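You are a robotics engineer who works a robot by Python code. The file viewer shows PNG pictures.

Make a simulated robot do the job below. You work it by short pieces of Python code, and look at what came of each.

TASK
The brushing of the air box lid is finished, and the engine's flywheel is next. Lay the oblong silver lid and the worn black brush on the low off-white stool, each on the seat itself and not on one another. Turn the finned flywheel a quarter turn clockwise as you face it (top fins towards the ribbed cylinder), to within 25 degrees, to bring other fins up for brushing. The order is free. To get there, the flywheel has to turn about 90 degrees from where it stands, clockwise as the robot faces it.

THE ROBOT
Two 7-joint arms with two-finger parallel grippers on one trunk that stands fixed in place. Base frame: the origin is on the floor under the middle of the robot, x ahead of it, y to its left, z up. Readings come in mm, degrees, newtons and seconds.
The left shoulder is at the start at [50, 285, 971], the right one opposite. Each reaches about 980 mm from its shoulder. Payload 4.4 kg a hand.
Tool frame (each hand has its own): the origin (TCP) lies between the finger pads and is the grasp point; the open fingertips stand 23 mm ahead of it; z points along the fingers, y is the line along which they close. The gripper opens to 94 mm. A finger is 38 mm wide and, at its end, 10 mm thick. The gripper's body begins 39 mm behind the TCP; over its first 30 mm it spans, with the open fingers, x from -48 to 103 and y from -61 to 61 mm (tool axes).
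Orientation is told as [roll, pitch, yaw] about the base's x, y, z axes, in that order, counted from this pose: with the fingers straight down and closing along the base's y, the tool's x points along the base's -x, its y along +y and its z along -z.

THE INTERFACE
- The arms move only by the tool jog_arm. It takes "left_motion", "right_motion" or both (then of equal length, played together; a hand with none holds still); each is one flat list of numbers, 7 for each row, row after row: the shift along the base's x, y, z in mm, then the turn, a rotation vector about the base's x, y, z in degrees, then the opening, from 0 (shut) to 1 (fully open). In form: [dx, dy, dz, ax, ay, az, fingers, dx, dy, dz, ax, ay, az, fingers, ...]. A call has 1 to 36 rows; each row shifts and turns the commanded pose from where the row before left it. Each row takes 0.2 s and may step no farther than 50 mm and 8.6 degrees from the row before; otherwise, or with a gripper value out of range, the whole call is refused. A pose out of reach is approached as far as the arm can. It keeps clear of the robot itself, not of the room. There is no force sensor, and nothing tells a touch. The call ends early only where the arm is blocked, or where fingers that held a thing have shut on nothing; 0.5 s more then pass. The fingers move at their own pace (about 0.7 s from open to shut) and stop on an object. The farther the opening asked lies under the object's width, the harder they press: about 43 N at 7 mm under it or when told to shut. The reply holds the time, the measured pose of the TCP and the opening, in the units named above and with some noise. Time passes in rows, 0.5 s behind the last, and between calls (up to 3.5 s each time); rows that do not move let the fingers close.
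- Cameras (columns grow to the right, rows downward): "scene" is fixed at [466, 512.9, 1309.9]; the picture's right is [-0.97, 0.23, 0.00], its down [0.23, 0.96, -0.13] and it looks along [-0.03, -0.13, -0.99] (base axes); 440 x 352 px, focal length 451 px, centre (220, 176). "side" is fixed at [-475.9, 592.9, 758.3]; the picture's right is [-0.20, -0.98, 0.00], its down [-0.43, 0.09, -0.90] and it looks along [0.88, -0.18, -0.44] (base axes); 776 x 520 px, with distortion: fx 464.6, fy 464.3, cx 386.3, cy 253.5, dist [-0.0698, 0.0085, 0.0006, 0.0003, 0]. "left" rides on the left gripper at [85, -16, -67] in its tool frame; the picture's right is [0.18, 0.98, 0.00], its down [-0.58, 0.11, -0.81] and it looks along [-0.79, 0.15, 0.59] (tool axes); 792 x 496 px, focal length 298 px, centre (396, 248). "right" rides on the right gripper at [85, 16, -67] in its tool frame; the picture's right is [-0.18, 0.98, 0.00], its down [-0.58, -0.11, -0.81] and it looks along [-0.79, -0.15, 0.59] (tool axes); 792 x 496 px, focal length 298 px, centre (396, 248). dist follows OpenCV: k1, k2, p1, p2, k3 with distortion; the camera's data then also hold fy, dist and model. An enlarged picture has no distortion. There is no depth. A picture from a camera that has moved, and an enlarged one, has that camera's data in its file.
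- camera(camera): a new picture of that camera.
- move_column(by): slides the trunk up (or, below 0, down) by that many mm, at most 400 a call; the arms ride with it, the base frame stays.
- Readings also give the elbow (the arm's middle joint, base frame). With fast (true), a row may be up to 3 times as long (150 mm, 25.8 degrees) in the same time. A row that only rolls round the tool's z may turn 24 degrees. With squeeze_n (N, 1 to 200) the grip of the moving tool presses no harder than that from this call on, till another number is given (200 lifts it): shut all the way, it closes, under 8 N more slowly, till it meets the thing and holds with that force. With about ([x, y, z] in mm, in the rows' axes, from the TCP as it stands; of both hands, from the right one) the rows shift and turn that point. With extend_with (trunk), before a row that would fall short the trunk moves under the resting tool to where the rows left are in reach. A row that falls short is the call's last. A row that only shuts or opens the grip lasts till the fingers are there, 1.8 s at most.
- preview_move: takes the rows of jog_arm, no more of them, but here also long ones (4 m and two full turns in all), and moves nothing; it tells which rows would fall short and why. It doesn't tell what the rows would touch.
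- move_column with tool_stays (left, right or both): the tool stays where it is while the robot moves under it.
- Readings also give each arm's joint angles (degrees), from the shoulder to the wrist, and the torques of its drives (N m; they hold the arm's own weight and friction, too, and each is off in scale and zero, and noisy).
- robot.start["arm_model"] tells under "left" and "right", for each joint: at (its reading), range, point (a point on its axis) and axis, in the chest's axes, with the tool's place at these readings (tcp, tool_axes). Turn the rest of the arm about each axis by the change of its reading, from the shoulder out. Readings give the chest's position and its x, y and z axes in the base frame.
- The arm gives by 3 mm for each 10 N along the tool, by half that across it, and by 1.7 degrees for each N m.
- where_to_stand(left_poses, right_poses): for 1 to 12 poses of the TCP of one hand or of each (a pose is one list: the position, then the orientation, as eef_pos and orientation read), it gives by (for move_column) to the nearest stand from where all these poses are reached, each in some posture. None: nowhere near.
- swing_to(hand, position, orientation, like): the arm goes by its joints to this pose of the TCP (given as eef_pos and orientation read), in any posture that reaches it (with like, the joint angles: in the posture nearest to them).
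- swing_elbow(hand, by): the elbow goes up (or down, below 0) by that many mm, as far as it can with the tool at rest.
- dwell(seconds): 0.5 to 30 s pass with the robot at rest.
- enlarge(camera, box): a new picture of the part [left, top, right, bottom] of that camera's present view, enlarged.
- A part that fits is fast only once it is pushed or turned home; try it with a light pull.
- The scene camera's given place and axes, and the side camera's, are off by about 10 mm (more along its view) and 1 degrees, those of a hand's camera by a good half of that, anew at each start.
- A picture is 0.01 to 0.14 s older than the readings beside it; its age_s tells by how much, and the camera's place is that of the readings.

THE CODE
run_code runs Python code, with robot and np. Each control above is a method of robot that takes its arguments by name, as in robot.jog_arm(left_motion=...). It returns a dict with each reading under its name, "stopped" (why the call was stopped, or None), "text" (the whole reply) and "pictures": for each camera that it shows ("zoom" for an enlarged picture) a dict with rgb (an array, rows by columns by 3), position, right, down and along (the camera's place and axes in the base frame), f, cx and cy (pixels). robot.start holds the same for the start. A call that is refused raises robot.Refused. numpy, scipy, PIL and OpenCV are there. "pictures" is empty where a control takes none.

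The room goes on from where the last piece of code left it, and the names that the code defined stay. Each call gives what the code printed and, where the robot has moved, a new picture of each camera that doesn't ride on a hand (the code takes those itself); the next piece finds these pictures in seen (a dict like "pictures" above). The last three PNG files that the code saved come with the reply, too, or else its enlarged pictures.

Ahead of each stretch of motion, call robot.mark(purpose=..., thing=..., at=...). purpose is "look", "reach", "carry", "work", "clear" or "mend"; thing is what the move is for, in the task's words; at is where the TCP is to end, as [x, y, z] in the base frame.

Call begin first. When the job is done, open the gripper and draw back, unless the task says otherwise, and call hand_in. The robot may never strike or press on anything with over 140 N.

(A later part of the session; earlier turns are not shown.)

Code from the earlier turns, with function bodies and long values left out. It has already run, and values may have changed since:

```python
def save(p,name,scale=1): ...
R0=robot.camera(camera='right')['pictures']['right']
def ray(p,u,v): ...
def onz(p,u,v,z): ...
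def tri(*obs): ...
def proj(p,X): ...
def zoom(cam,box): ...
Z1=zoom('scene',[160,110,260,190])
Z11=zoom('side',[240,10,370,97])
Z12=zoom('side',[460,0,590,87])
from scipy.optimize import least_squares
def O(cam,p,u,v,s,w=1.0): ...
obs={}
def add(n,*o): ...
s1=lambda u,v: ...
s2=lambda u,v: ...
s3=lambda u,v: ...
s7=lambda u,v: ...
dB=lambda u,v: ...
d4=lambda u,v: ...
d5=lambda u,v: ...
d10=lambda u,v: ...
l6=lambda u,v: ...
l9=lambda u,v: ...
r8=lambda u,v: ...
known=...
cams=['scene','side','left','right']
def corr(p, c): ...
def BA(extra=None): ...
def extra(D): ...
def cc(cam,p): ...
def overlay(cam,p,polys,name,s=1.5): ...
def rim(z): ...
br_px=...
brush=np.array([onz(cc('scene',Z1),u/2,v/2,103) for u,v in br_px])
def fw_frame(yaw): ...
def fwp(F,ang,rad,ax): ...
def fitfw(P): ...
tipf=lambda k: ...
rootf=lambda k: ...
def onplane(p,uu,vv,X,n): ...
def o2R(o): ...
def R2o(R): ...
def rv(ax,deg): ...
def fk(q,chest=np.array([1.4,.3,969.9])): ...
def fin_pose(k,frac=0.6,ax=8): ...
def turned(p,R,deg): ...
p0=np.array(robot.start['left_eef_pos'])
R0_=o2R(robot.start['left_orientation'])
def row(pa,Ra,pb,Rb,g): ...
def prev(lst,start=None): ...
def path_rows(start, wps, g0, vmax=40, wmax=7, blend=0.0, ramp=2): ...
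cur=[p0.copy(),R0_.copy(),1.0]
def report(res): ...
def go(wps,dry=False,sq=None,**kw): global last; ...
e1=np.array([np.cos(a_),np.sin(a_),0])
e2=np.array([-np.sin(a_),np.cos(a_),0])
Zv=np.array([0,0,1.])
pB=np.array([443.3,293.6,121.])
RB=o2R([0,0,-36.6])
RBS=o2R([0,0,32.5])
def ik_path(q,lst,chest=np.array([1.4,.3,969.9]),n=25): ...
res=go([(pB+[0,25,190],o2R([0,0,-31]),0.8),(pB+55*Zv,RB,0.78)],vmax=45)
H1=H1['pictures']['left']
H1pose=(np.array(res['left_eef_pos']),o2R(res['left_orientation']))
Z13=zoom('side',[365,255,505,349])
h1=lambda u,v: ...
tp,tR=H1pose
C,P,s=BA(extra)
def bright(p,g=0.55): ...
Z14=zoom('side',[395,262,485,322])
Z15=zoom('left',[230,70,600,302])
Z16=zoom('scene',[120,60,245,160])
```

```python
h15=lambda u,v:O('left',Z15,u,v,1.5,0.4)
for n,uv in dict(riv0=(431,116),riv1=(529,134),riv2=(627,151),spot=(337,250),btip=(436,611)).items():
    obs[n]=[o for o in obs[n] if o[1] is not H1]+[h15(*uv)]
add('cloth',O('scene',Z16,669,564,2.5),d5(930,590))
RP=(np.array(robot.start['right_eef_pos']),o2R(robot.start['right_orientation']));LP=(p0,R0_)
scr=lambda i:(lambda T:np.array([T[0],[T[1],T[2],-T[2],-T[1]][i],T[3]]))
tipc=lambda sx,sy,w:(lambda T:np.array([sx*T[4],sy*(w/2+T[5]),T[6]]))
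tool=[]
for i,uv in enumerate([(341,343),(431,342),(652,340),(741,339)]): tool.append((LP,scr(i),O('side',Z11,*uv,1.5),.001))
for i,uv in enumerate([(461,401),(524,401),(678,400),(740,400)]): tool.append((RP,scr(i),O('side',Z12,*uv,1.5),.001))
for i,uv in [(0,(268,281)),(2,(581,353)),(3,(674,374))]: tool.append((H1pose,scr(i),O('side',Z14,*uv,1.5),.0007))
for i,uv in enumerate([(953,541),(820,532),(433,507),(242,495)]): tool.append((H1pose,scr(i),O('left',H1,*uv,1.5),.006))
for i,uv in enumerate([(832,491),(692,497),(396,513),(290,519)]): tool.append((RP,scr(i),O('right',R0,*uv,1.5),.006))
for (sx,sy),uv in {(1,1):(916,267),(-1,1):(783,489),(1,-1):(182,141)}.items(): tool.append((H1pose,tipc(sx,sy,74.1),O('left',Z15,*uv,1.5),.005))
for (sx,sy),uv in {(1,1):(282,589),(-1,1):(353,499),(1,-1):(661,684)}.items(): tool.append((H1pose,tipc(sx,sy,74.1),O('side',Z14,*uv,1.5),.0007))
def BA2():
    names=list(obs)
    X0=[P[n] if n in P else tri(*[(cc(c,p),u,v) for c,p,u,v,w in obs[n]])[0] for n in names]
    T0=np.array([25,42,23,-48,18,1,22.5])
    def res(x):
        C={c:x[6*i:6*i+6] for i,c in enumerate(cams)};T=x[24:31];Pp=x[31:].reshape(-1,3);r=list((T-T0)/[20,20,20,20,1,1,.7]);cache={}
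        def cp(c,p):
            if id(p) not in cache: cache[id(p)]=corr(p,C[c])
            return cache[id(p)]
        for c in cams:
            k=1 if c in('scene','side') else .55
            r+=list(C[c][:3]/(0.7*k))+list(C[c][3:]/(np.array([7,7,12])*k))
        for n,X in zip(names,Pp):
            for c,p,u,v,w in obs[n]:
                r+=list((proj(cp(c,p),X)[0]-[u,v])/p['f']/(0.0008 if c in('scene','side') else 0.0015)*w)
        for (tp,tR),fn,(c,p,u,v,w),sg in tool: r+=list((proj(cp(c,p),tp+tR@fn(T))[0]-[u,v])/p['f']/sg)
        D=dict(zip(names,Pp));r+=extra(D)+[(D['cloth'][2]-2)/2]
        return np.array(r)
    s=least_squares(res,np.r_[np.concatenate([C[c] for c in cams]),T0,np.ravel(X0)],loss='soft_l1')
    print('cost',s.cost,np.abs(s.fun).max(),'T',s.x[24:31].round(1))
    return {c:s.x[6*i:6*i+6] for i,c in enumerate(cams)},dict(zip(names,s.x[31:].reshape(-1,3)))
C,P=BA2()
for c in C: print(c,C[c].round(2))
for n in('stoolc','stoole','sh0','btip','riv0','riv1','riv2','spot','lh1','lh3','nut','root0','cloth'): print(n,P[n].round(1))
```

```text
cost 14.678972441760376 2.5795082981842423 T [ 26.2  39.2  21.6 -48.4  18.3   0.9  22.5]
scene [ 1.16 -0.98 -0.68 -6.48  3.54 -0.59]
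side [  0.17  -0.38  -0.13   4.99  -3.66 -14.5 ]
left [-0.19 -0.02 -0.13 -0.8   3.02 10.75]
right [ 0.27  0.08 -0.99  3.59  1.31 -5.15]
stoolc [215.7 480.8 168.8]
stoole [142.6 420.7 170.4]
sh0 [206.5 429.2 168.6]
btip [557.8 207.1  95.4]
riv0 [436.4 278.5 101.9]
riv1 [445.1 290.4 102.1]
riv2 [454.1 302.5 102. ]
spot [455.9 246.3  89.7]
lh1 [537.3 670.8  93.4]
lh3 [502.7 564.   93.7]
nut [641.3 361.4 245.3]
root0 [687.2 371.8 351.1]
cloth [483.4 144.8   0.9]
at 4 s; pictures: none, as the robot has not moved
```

```python
pB=np.array([443.5,292.5,116.]);sc=P['stoolc'].copy()
robot.mark(purpose='reach',thing='worn black brush',at=[float(x) for x in pB])
res=go([(pB,RB,0.78)],vmax=20)
def grip(g,sq=None,n=1):
    global last
    last=robot.jog_arm(left_motion=[0,0,0,0,0,0,g]*n,**({'squeeze_n':sq} if sq else {}));cur[2]=g;report(last);return last
if res and not res['stopped'] and abs(res['left_eef_pos'][2]-114.5)<2.5: res=grip(0.0,30)
save(bright(robot.camera(camera='left')['pictures']['left'],.7),'o1.png',1.3);save(bright(zoom('side',[375,275,505,362]),.7),'o2.png',1.3)
```

```text
6 rows: every row is in reach
stopped None t 5.3 pos [444.5, 292.7, 114.8] ori [0.0, 0.0, -36.5] grip 74.1
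 err [ 1.   0.2 -1.2] [0.  0.  0.1] q [18.8, 12.2, -46.6, 32.5, 33.4, -42.4, -18.8] tau [14.24, 2.67, 1.99, 7.14, 0.04, -0.02, -0.17] chest [1.4, 0.3, 970.4]
stopped None t 6.9 pos [444.2, 293.7, 115.0] ori [0.0, 0.0, -36.5] grip 51.6
 err [ 0.7  1.2 -1. ] [0.  0.  0.1] q [18.8, 12.2, -46.6, 32.5, 33.5, -42.4, -18.9] tau [14.6, 2.39, 2.14, 6.9, 0.07, 0.05, -0.13] chest [1.4, 0.3, 970.4]
at 7 s; pictures: scene, side, o1.png, o2.png
```

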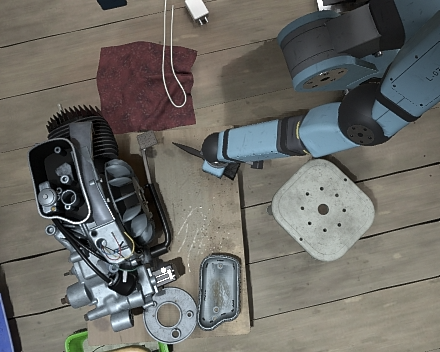

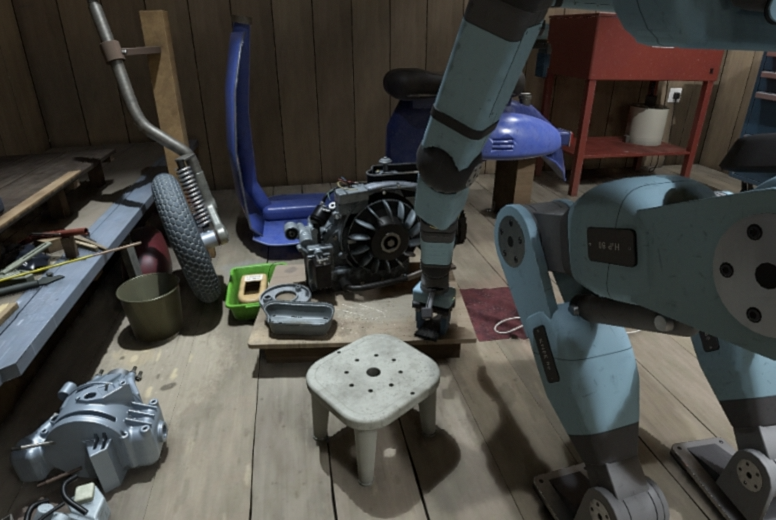

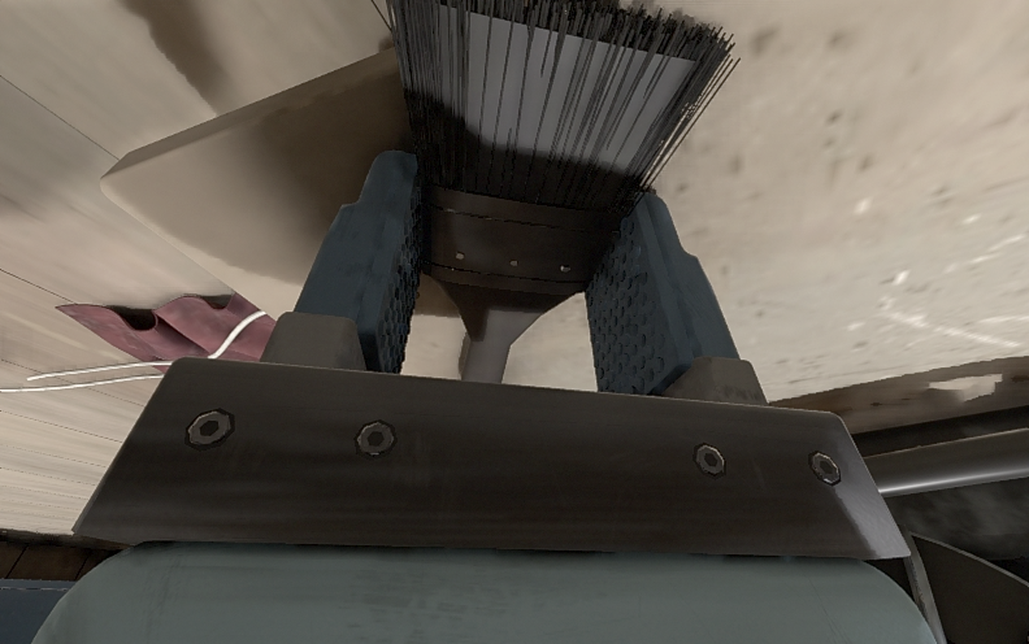

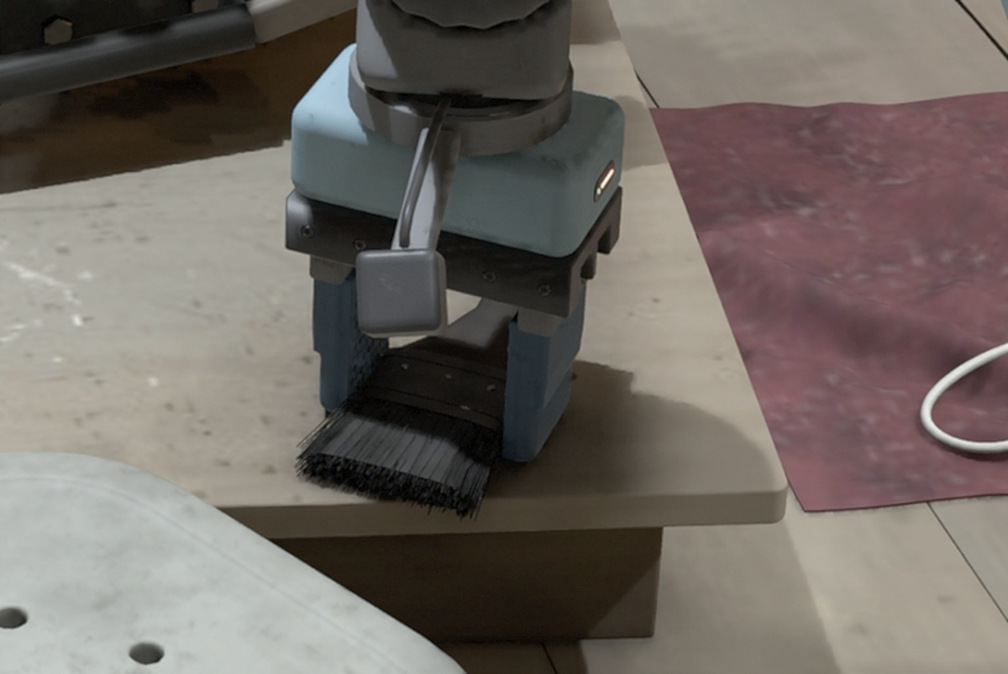

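```python
Z17=zoom('scene',[255,150,395,262])
brush=np.array([onz(cc('scene',Z1),u/2,v/2,97) for u,v in br_px])
RIM=rim(133)
pBS=sc-36*e1-57*e2;pBS[2]=116+79.5
def moved(X,pa,Ra,pb,Rb): return (X-pa)@(Rb@Ra.T).T+pb
bS=moved(brush,np.array([444.5,291.5,116]),RB,pBS,RBS)
d=RIM[12]-RIM[8];wy=np.degrees(np.arctan2(d[1],d[0]));print('wall dir',wy, RIM[8:13].round(1))
lc=(RIM.max(0)+RIM.min(0))/2
l1=rv(Zv,74)@[1,0,0];l2=rv(Zv,164)@[1,0,0]
lc=lc+l1*(((RIM-lc)@l1).max()+((RIM-lc)@l1).min())/2+l2*(((RIM-lc)@l2).max()+((RIM-lc)@l2).min())/2
print('lid centre',lc,np.ptp(RIM@l1),np.ptp(RIM@l2))
lcS=sc+46*e2-2*e1;lcS[2]=133+79.5
QL=rv(Zv,32.5-74)
lS=(RIM-lc)@QL.T+lcS;lS0=lS.copy();lS0[:,2]=169
overlay('scene',Z17,[(bS,'red'),(lS0,'yellow'),(np.array([sc-105*e1,sc+105*e1]),'cyan'),(np.array([sc-116*e2,sc+116*e2]),'cyan')],'o1.png',2.2)
wpsB=[(pB+50*Zv,RB,0,22),(np.array([395,335,228.]),o2R([0,0,-22]),0),(pBS+[10,0,42],RBS,0),(pBS+14*Zv,RBS,0,18)]
go(wpsB,dry=True)
```

```text
wall dir 76.01164041600124 [[453.  574.3 133. ]
 [458.2 598.6 133. ]
 [465.4 626.  133. ]
 [474.  660.  133. ]
 [481.  686.9 133. ]]
lid centre [519.40168251 627.33019341 133.        ] 189.56441133084445 106.64921744641327
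16 rows: every row is in reach
at 7 s; pictures: scene, side, o1.png
```

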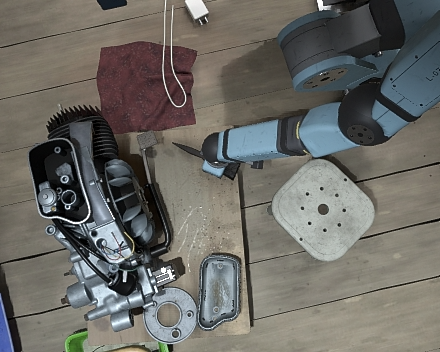

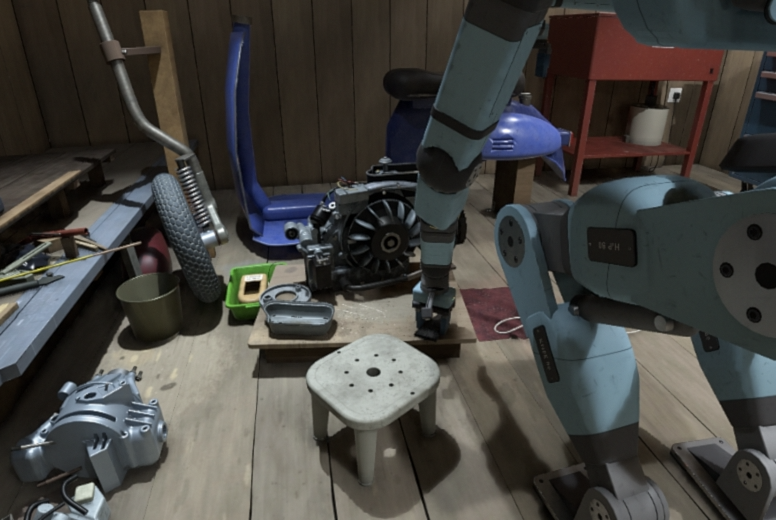

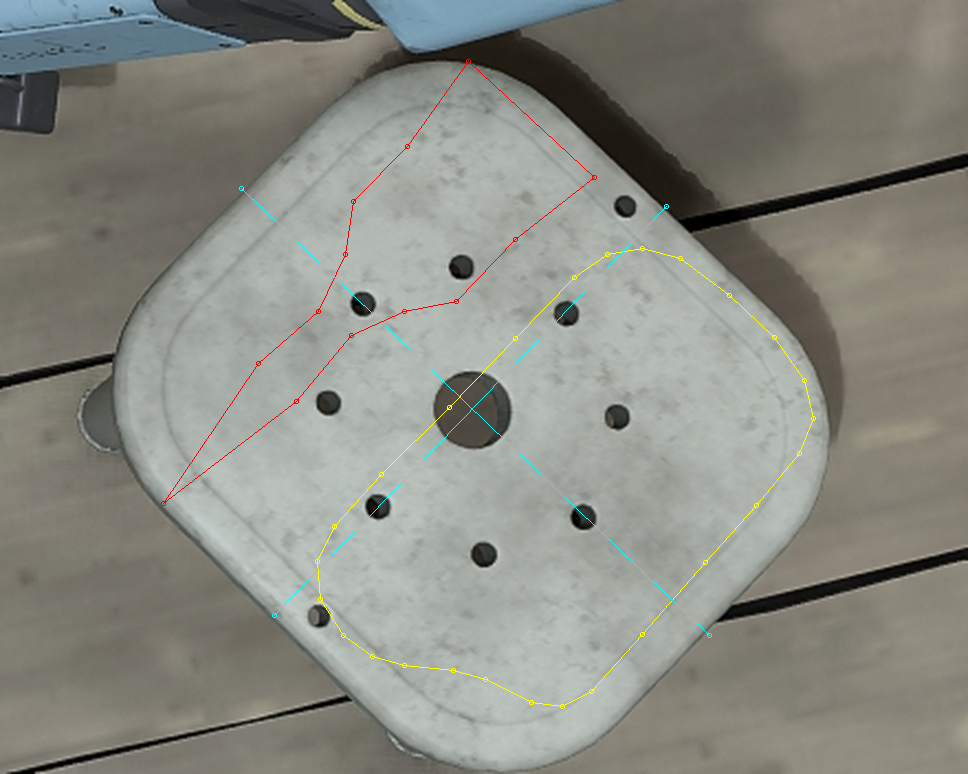

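```python
pBS=sc-34*e1-55*e2;pBS[2]=116+79.5
robot.mark(purpose='carry',thing='worn black brush',at=[float(x) for x in pBS])
wpsB=[(pB+50*Zv,RB,0,22),(np.array([395,335,228.]),o2R([0,0,-22]),0),(pBS+[10,0,44],RBS,0),(pBS+16*Zv,RBS,0,18)]
res=go(wpsB)
H2=robot.camera(camera='left')['pictures']['left'];Z18=zoom('side',[295,295,465,409])
overlay('left',bright(H2,.7),[(P[n],'red') for n in ['stoole','stoolc']+['sh%d'%i for i in range(8)]],'o1.png',1.5);save(bright(Z18,.7),'o2.png',1.5)
```

```text
16 rows: every row is in reach
stopped None t 10.6 pos [216.6, 417.0, 210.3] ori [-0.1, -0.3, 32.4] grip 51.6
 err [ 0.   0.8 -1.2] [ 0.1 -0.3 -0.1] q [-23.6, 31.5, -19.6, 84.3, 23.3, -52.0, 49.7] tau [-0.41, 8.23, 3.32, 9.03, 0.19, 0.16, -0.18] chest [1.4, 0.3, 970.2]
at 11 s; pictures: scene, side, o1.png, o2.png
```

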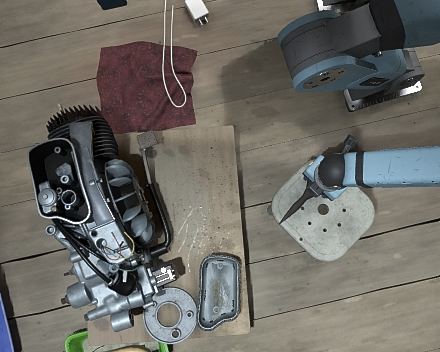

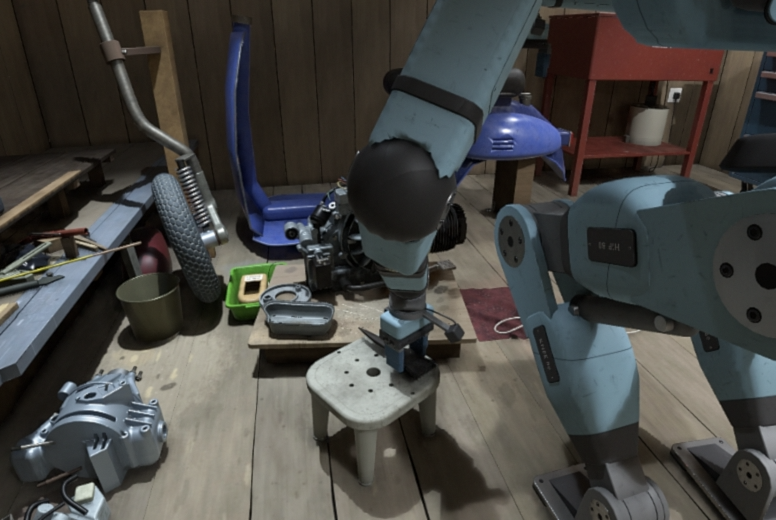

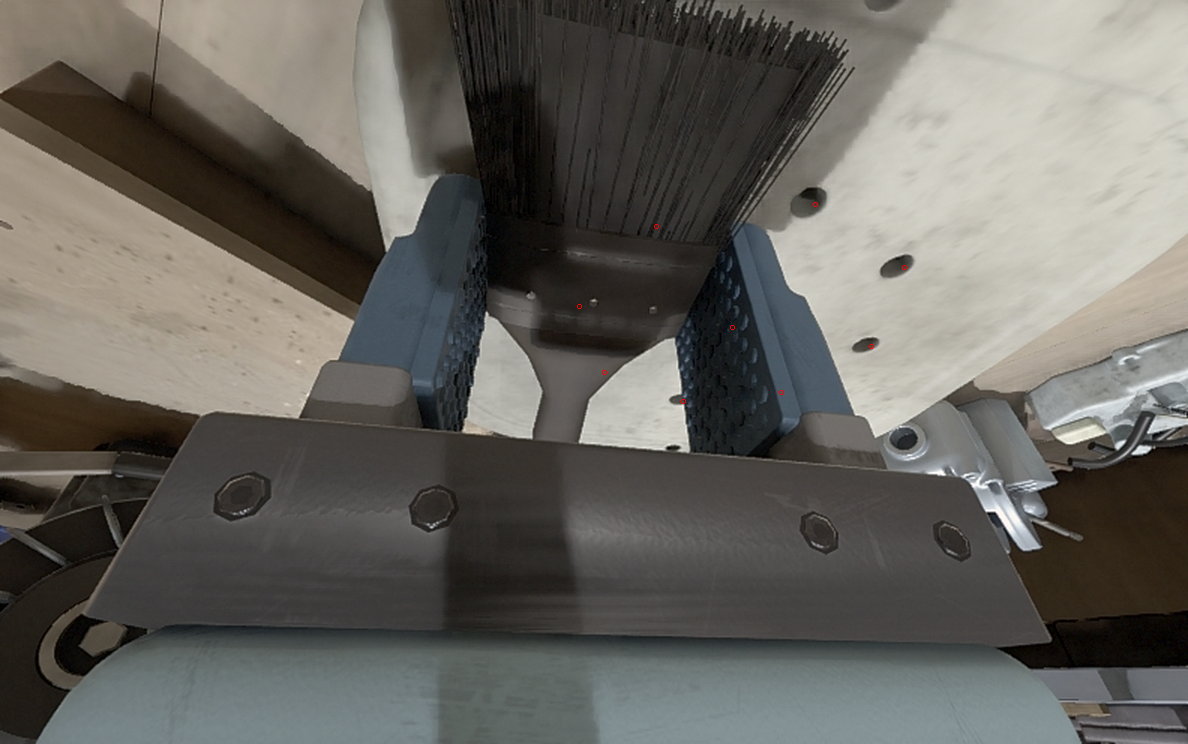

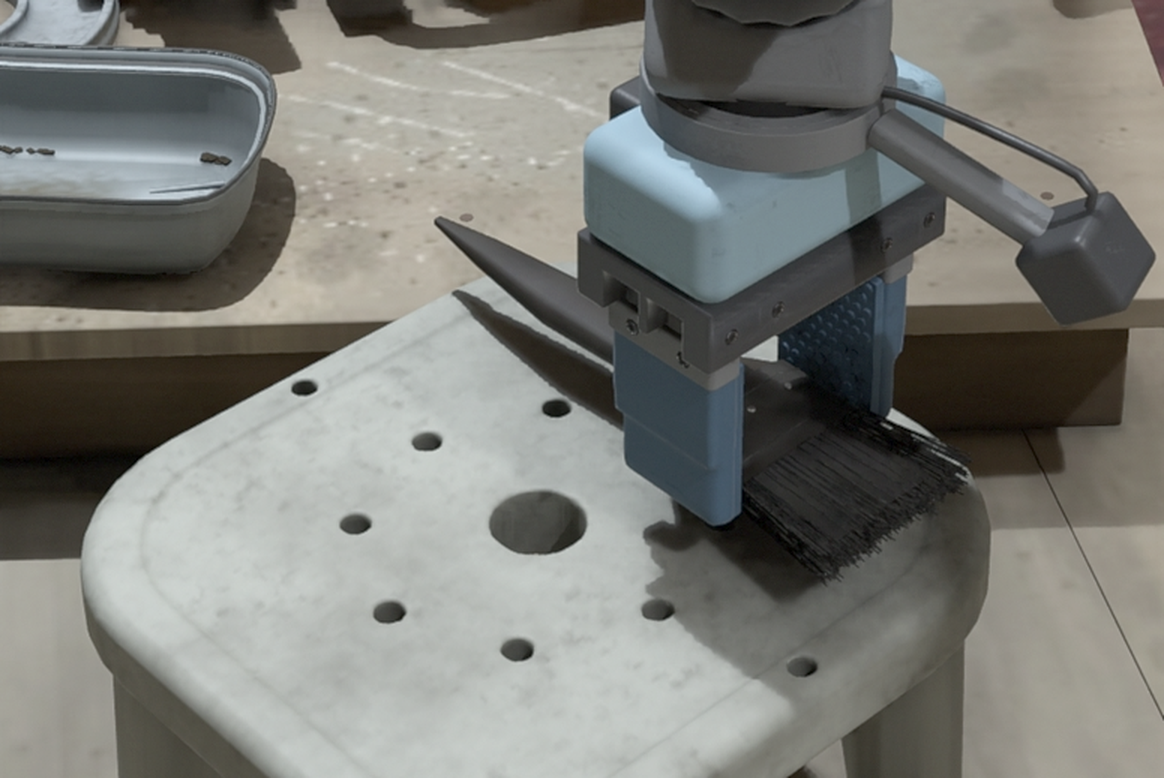

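```python
res=go([(pBS,RBS,0)],vmax=9,ramp=1)
robot.mark(purpose='clear',thing='worn black brush',at=[float(x) for x in pBS])
res=grip(0.72)
nW=rv(Zv,-14)@[1,0,0];tW=rv(Zv,76)@[1,0,0]
RL=rv(tW,-10)@rv(nW,15)@o2R([0,0,76]);print(RL.round(3),R2o(RL))
pL=np.array([471.5,632,132.])
print('wrist d',np.linalg.norm(pL-162*RL[:,2]-[51.4,285.3,920.3]))
hov=pL-45*RL[:,2]
print(prev([(pBS+60*Zv,RBS),(hov+50*Zv,RL),(pL+50*Zv,RL)],start=(cur[0],cur[1])))
save(bright(robot.camera(camera='left')['pictures']['left'],.7),'o1.png',1.2);save(bright(zoom('side',[295,295,465,409]),.7),'o2.png',1.3)
```

```text
3 rows: every row is in reach
stopped None t 11.4 pos [216.8, 416.4, 194.3] ori [-0.1, -0.2, 32.4] grip 51.6
 err [ 0.2  0.2 -1.2] [ 0.  -0.2 -0.1] q [-22.3, 30.4, -20.2, 81.1, 23.3, -50.4, 48.7] tau [-0.95, 7.75, 3.19, 8.39, 0.02, 0.09, -0.08] chest [1.4, 0.3, 970.2]
stopped None t 12.2 pos [216.3, 416.7, 194.2] ori [-0.1, -0.3, 32.4] grip 67.9
 err [-0.3  0.5 -1.3] [ 0.1 -0.3 -0.1] q [-22.2, 30.4, -20.3, 80.9, 23.3, -50.3, 48.7] tau [-0.9, 8.02, 3.81, 8.61, 0.03, 0.08, -0.13] chest [1.4, 0.3, 970.2]
[[-0.19  -0.956  0.225]
 [-0.948  0.238  0.211]
 [-0.255 -0.174 -0.951]] [-10.34527005 -14.76688961  78.66398762]
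wrist d 804.4011311416937
every row is in reach
at 12 s; pictures: scene, side, o1.png, o2.png
```

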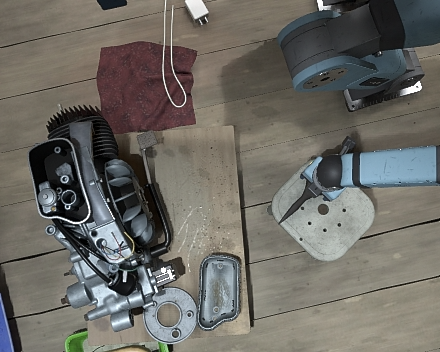

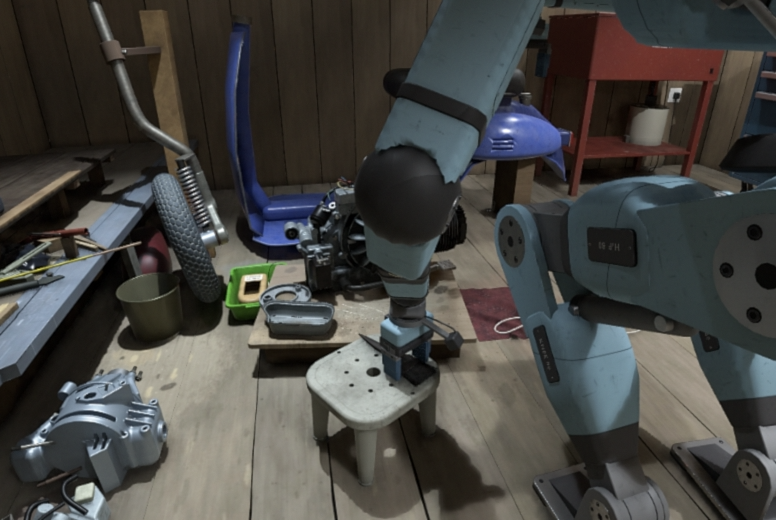

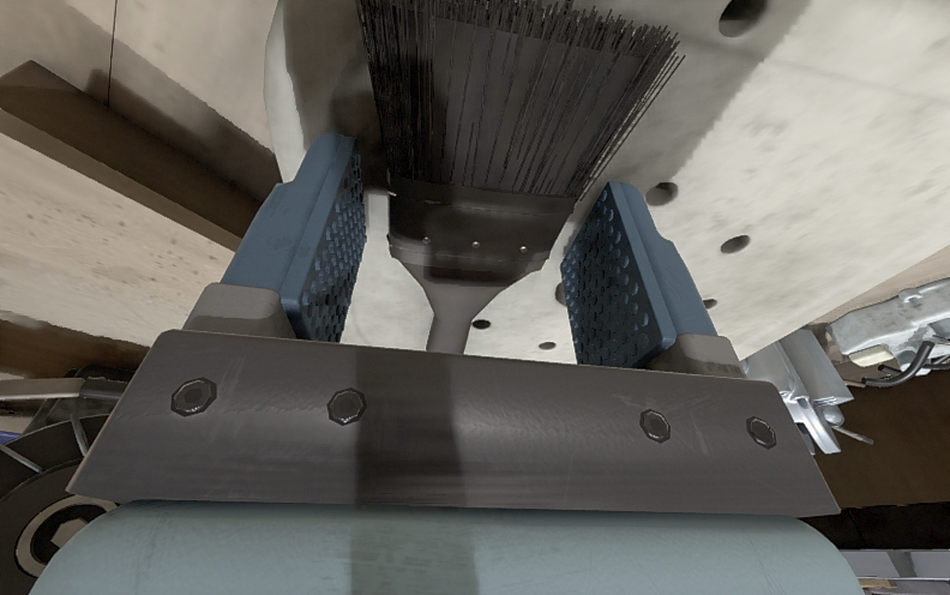

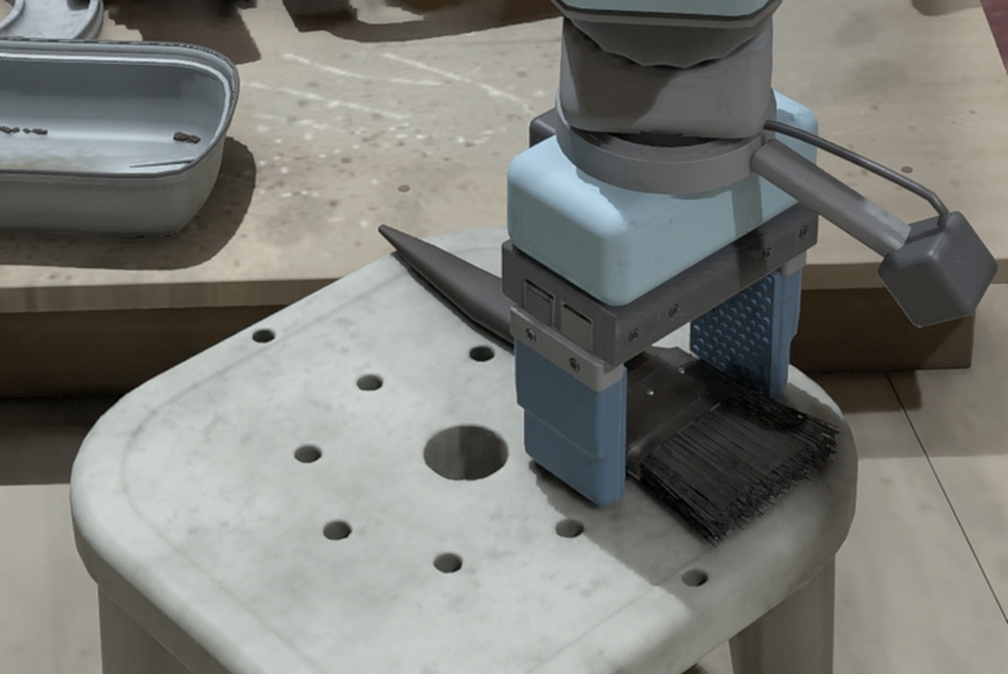

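```python
robot.mark(purpose='reach',thing='oblong silver lid',at=[float(x) for x in pL])
hov=pL-50*RL[:,2]
res=go([(pBS+50*Zv,RBS,0.72,22),(hov+50*Zv,RL,0.36)],vmax=42)
if res and not res['stopped']:
    res=robot.move_column(by=-50);cur[0]=cur[0]+Zv*(res['chest position'][2]-970.3);report(res);print(res['text'])
H3=robot.camera(camera='left')['pictures']['left']
overlay('left',bright(H3,.8),[(RIM,'red')]+[(np.array([pL+RL@[x,y,23] for x in(19,-19)]),'yellow') for y in(17,-17)],'o1.png',1.5)
save(bright(zoom('side',[235,245,395,352]),.8),'o2.png',1.3);save(zoom('scene',[255,150,395,262]),'o3.png',2)
```

```text
12 rows: every row is in reach
stopped None t 15.2 pos [461.0, 621.4, 230.0] ori [-10.4, -14.6, 78.8] grip 32.7
 err [ 0.8 -0.1  0.4] [-0.2 -0.   0.1] q [5.5, 27.7, -3.7, 50.6, 21.8, -43.8, 67.5] tau [10.85, 12.86, 3.41, 9.47, 0.04, 0.43, -0.14] chest [1.4, 0.3, 969.8]
stopped None t 16.4 pos [459.9, 622.5, 180.1] ori [-10.4, -14.6, 78.7] grip 32.7
 err [-0.3  1.   0. ] [-0.2 -0.   0. ] q [5.5, 27.8, -3.8, 50.6, 21.9, -43.8, 67.5] tau [11.27, 12.27, 3.65, 8.8, -0.01, 0.38, -0.16] chest [0.6, 0.4, 920.8]
clock: 16.4
left_eef_pos: [459.9, 622.5, 180.1]
left_orientation: [-10.4, -14.6, 78.7]
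left_grip_width: 32.7
left_joint angles: [5.5, 27.8, -3.8, 50.6, 21.9, -43.8, 67.5]
left_joint torques: [11.27, 12.27, 3.65, 8.8, -0.01, 0.38, -0.16]
left_elbow: [106.2, 480.5, 553.3]
right_eef_pos: [559.0, 74.6, 651.2]
right_orientation: [0.0, -0.1, 0.1]
right_grip_width: 94.2
right_joint angles: [72.7, 6.1, -83.3, 84.7, -107.6, 93.0, -102.9]
right_joint torques: [35.15, -0.91, 9.1, 4.36, -0.01, -0.22, 0.07]
right_elbow: [452.3, -311.3, 799.4]
trunk travel left (down, up): [0.0, 563.0]
chest position: [0.6, 0.4, 920.8]
chest axes: [[1.0, 0.0, -0.0001], [0.0, 1.0, 0.0], [0.0001, 0.0, 1.0]]
at 16 s; pictures: scene, side, o1.png, o2.png, o3.png
```

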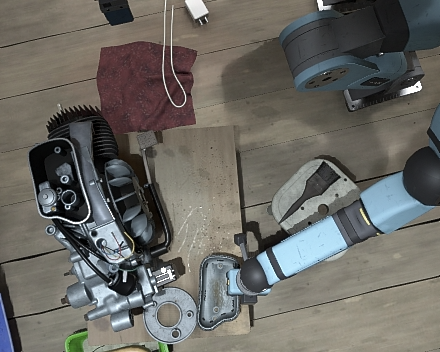

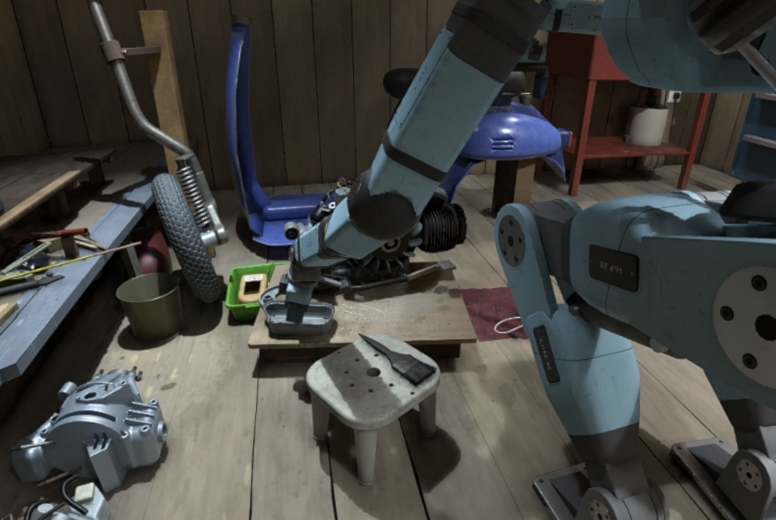

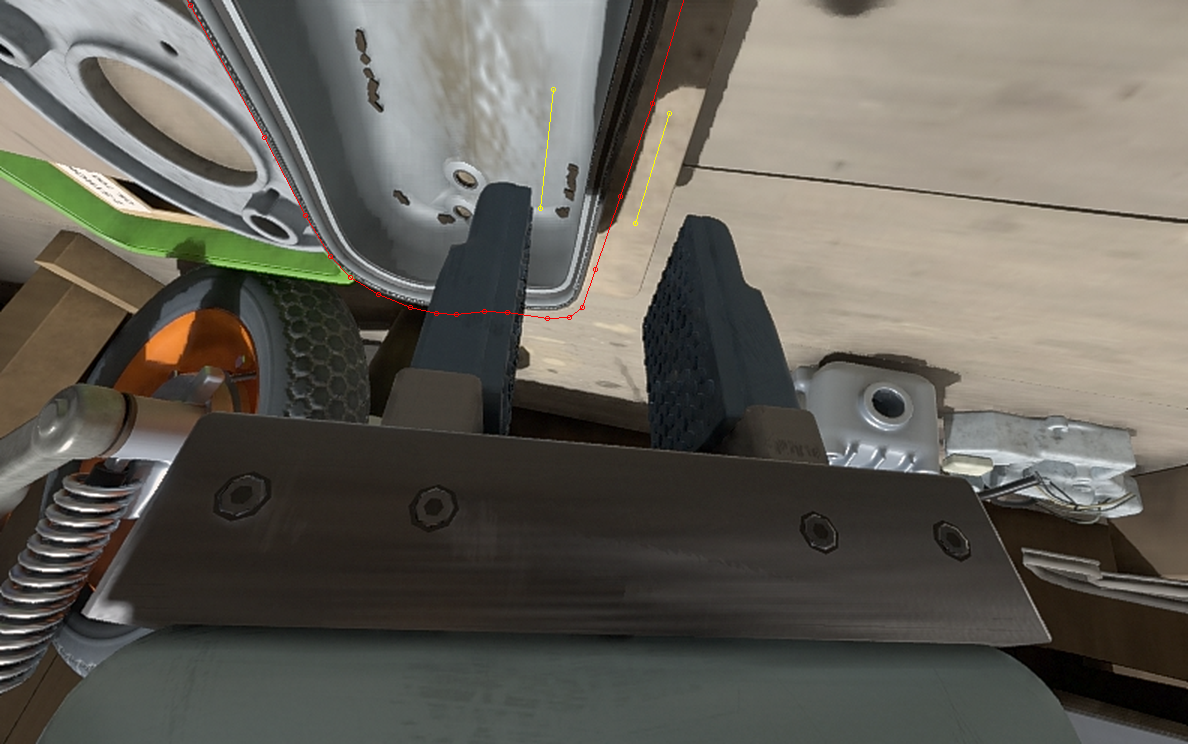

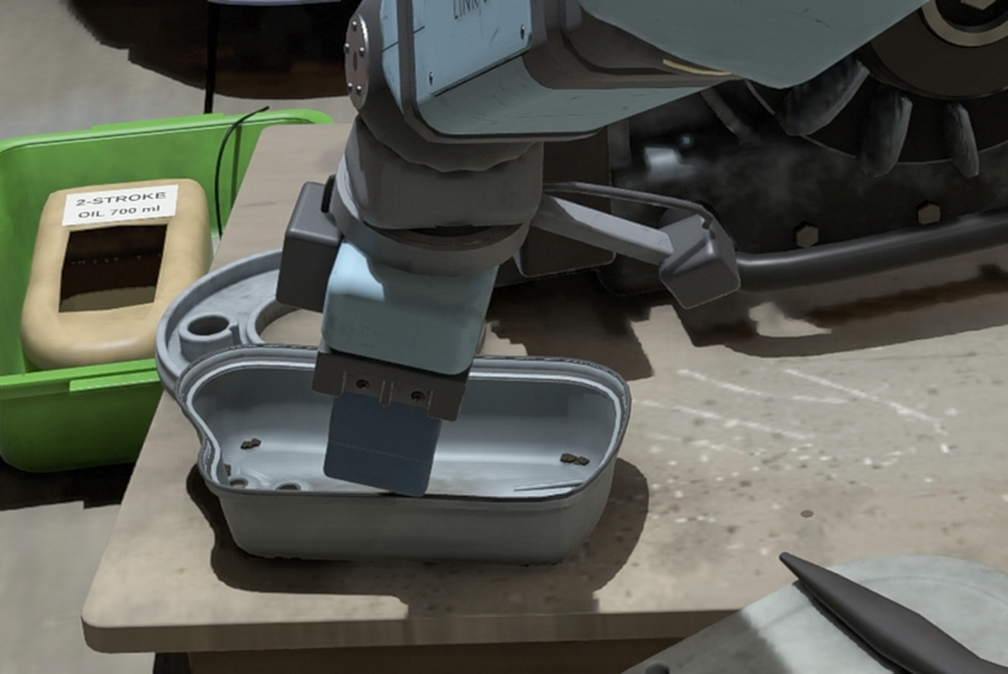

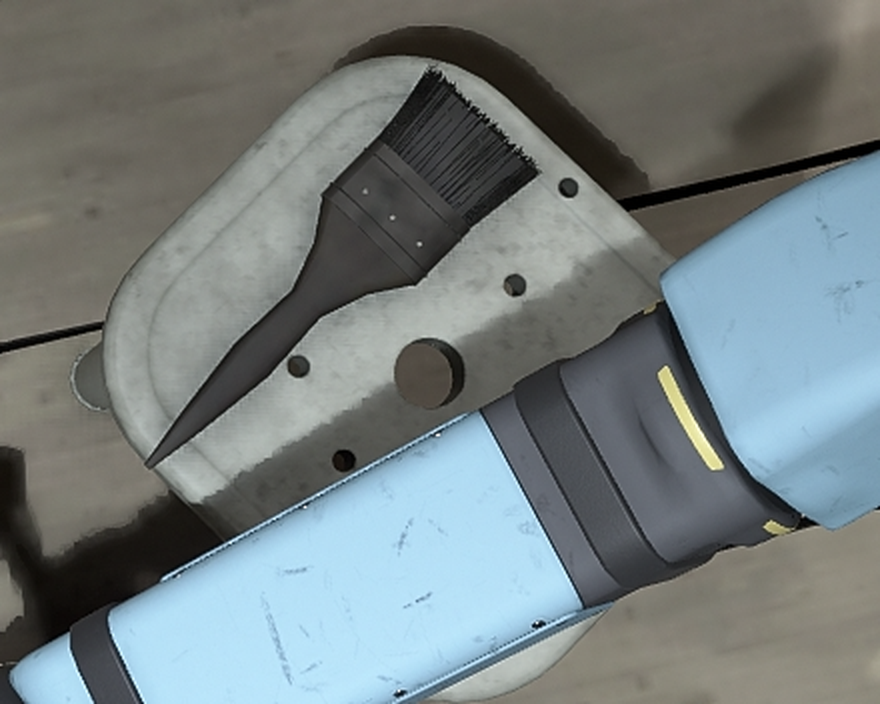

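```python
pL=pL+3*nW-1.0*Zv
robot.mark(purpose='reach',thing='oblong silver lid',at=[float(x) for x in pL])
res=go([(pL,RL,0.36)],vmax=18)
H4=robot.camera(camera='left')['pictures']['left']
if res and not res['stopped']: res=grip(0.0,35)
H5=robot.camera(camera='left')['pictures']['left'];H5pose=(np.array(res['left_eef_pos']),o2R(res['left_orientation']))
save(bright(H4,.8),'o1.png',1.3);save(bright(H5,.8),'o2.png',1.3);Z19=zoom('side',[240,265,370,352]);save(bright(Z19,.8),'o3.png',1.5)
```

```text
5 rows: every row is in reach
stopped None t 17.8 pos [473.9, 631.6, 130.8] ori [-10.4, -14.5, 78.7] grip 32.7
 err [-0.5  0.3 -0.2] [-0.3  0.   0. ] q [17.5, 24.6, -5.4, 26.3, 25.0, -31.7, 58.0] tau [14.2, 11.14, 2.22, 8.31, 0.04, 0.32, -0.11] chest [0.5, 0.4, 920.7]
stopped None t 19.1 pos [474.1, 631.6, 131.0] ori [-10.6, -14.6, 78.8] grip 7.1
 err [-0.3  0.3  0. ] [-0.2 -0.2  0.1] q [17.4, 24.6, -5.3, 26.4, 25.1, -31.6, 58.0] tau [13.11, 11.83, 2.64, 8.41, 0.06, 0.38, -0.28] chest [0.5, 0.4, 920.7]
at 19 s; pictures: scene, side, o1.png, o2.png, o3.png
```

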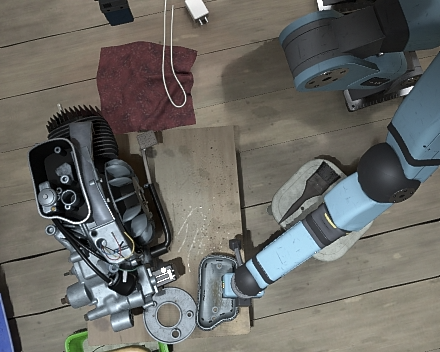

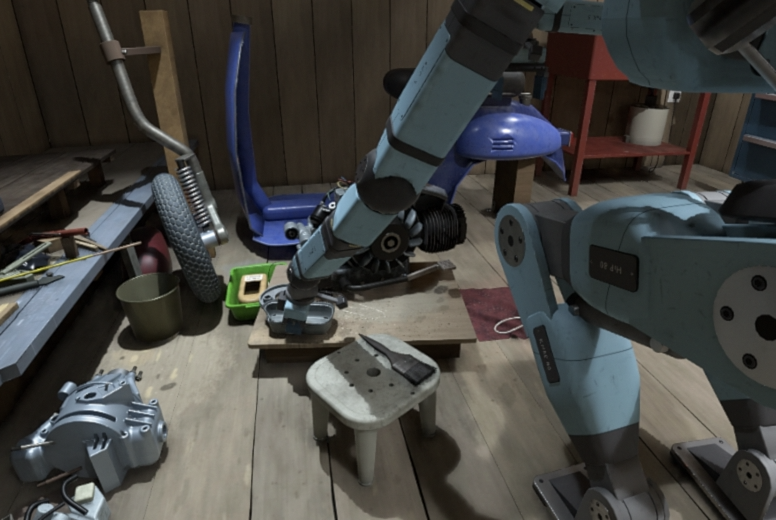

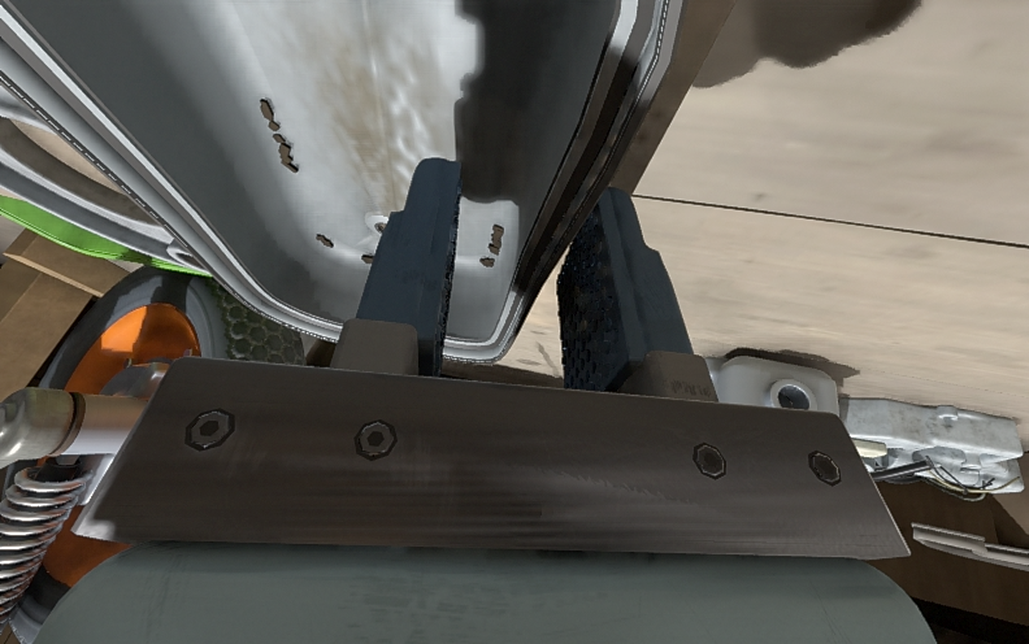

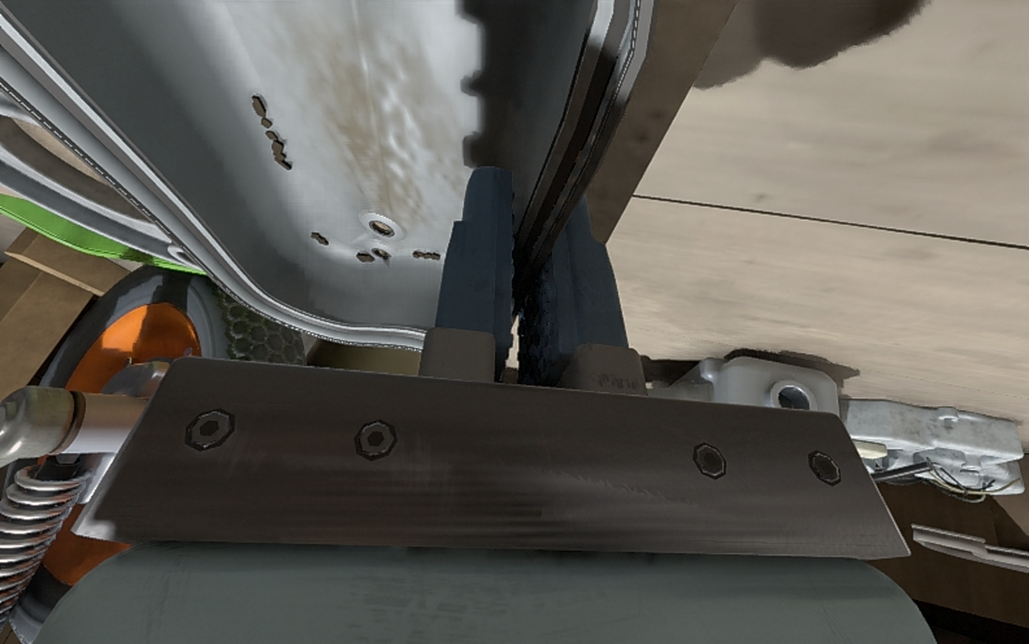

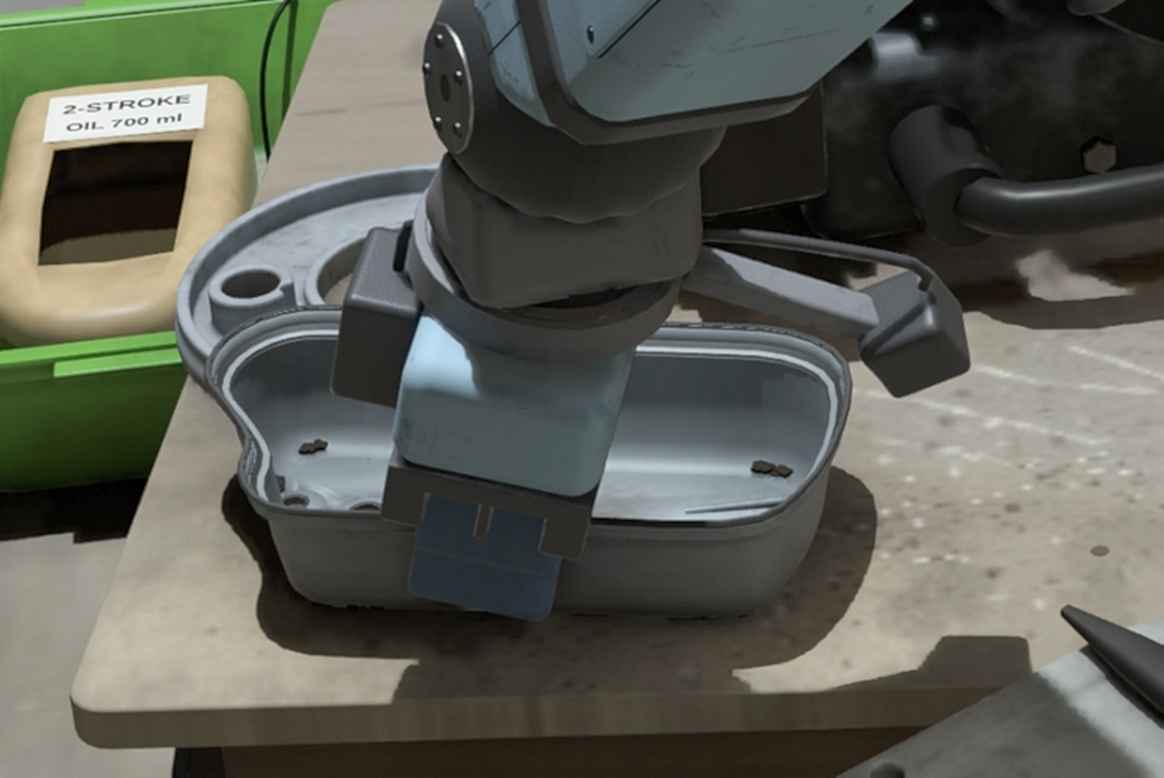

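```python
pLS=sc+97*e2-5*e1;pLS[2]=131+79.3;RLS=QL@RL
robot.mark(purpose='carry',thing='oblong silver lid',at=[float(x) for x in pLS])
res=go([(pL+[-5,0,45],RL,0,20),(np.array([420,618,245.]),rv(Zv,-7)@RL,0),(pLS+[8,2,48],RLS,0),(pLS+20*Zv,RLS,0,16)],vmax=34)
H6=robot.camera(camera='left')['pictures']['left']
save(bright(H6,.8),'o1.png',1.3);save(bright(zoom('side',[280,305,450,419]),.8),'o2.png',1.4);save(zoom('scene',[255,155,395,267]),'o3.png',2)
```

```text
17 rows: every row is in reach
stopped None t 22.9 pos [159.3, 560.2, 230.5] ori [-10.0, -14.5, 37.0] grip 7.0
 err [-0.1  0.3  0.2] [ 0.1  0.4 -0.1] q [-44.5, 43.2, -4.7, 90.5, 33.9, -25.4, 45.7] tau [-6.17, 10.38, 4.79, 7.96, 0.04, 0.4, -0.07] chest [0.5, 0.5, 920.7]
at 23 s; pictures: scene, side, o1.png, o2.png, o3.png
```

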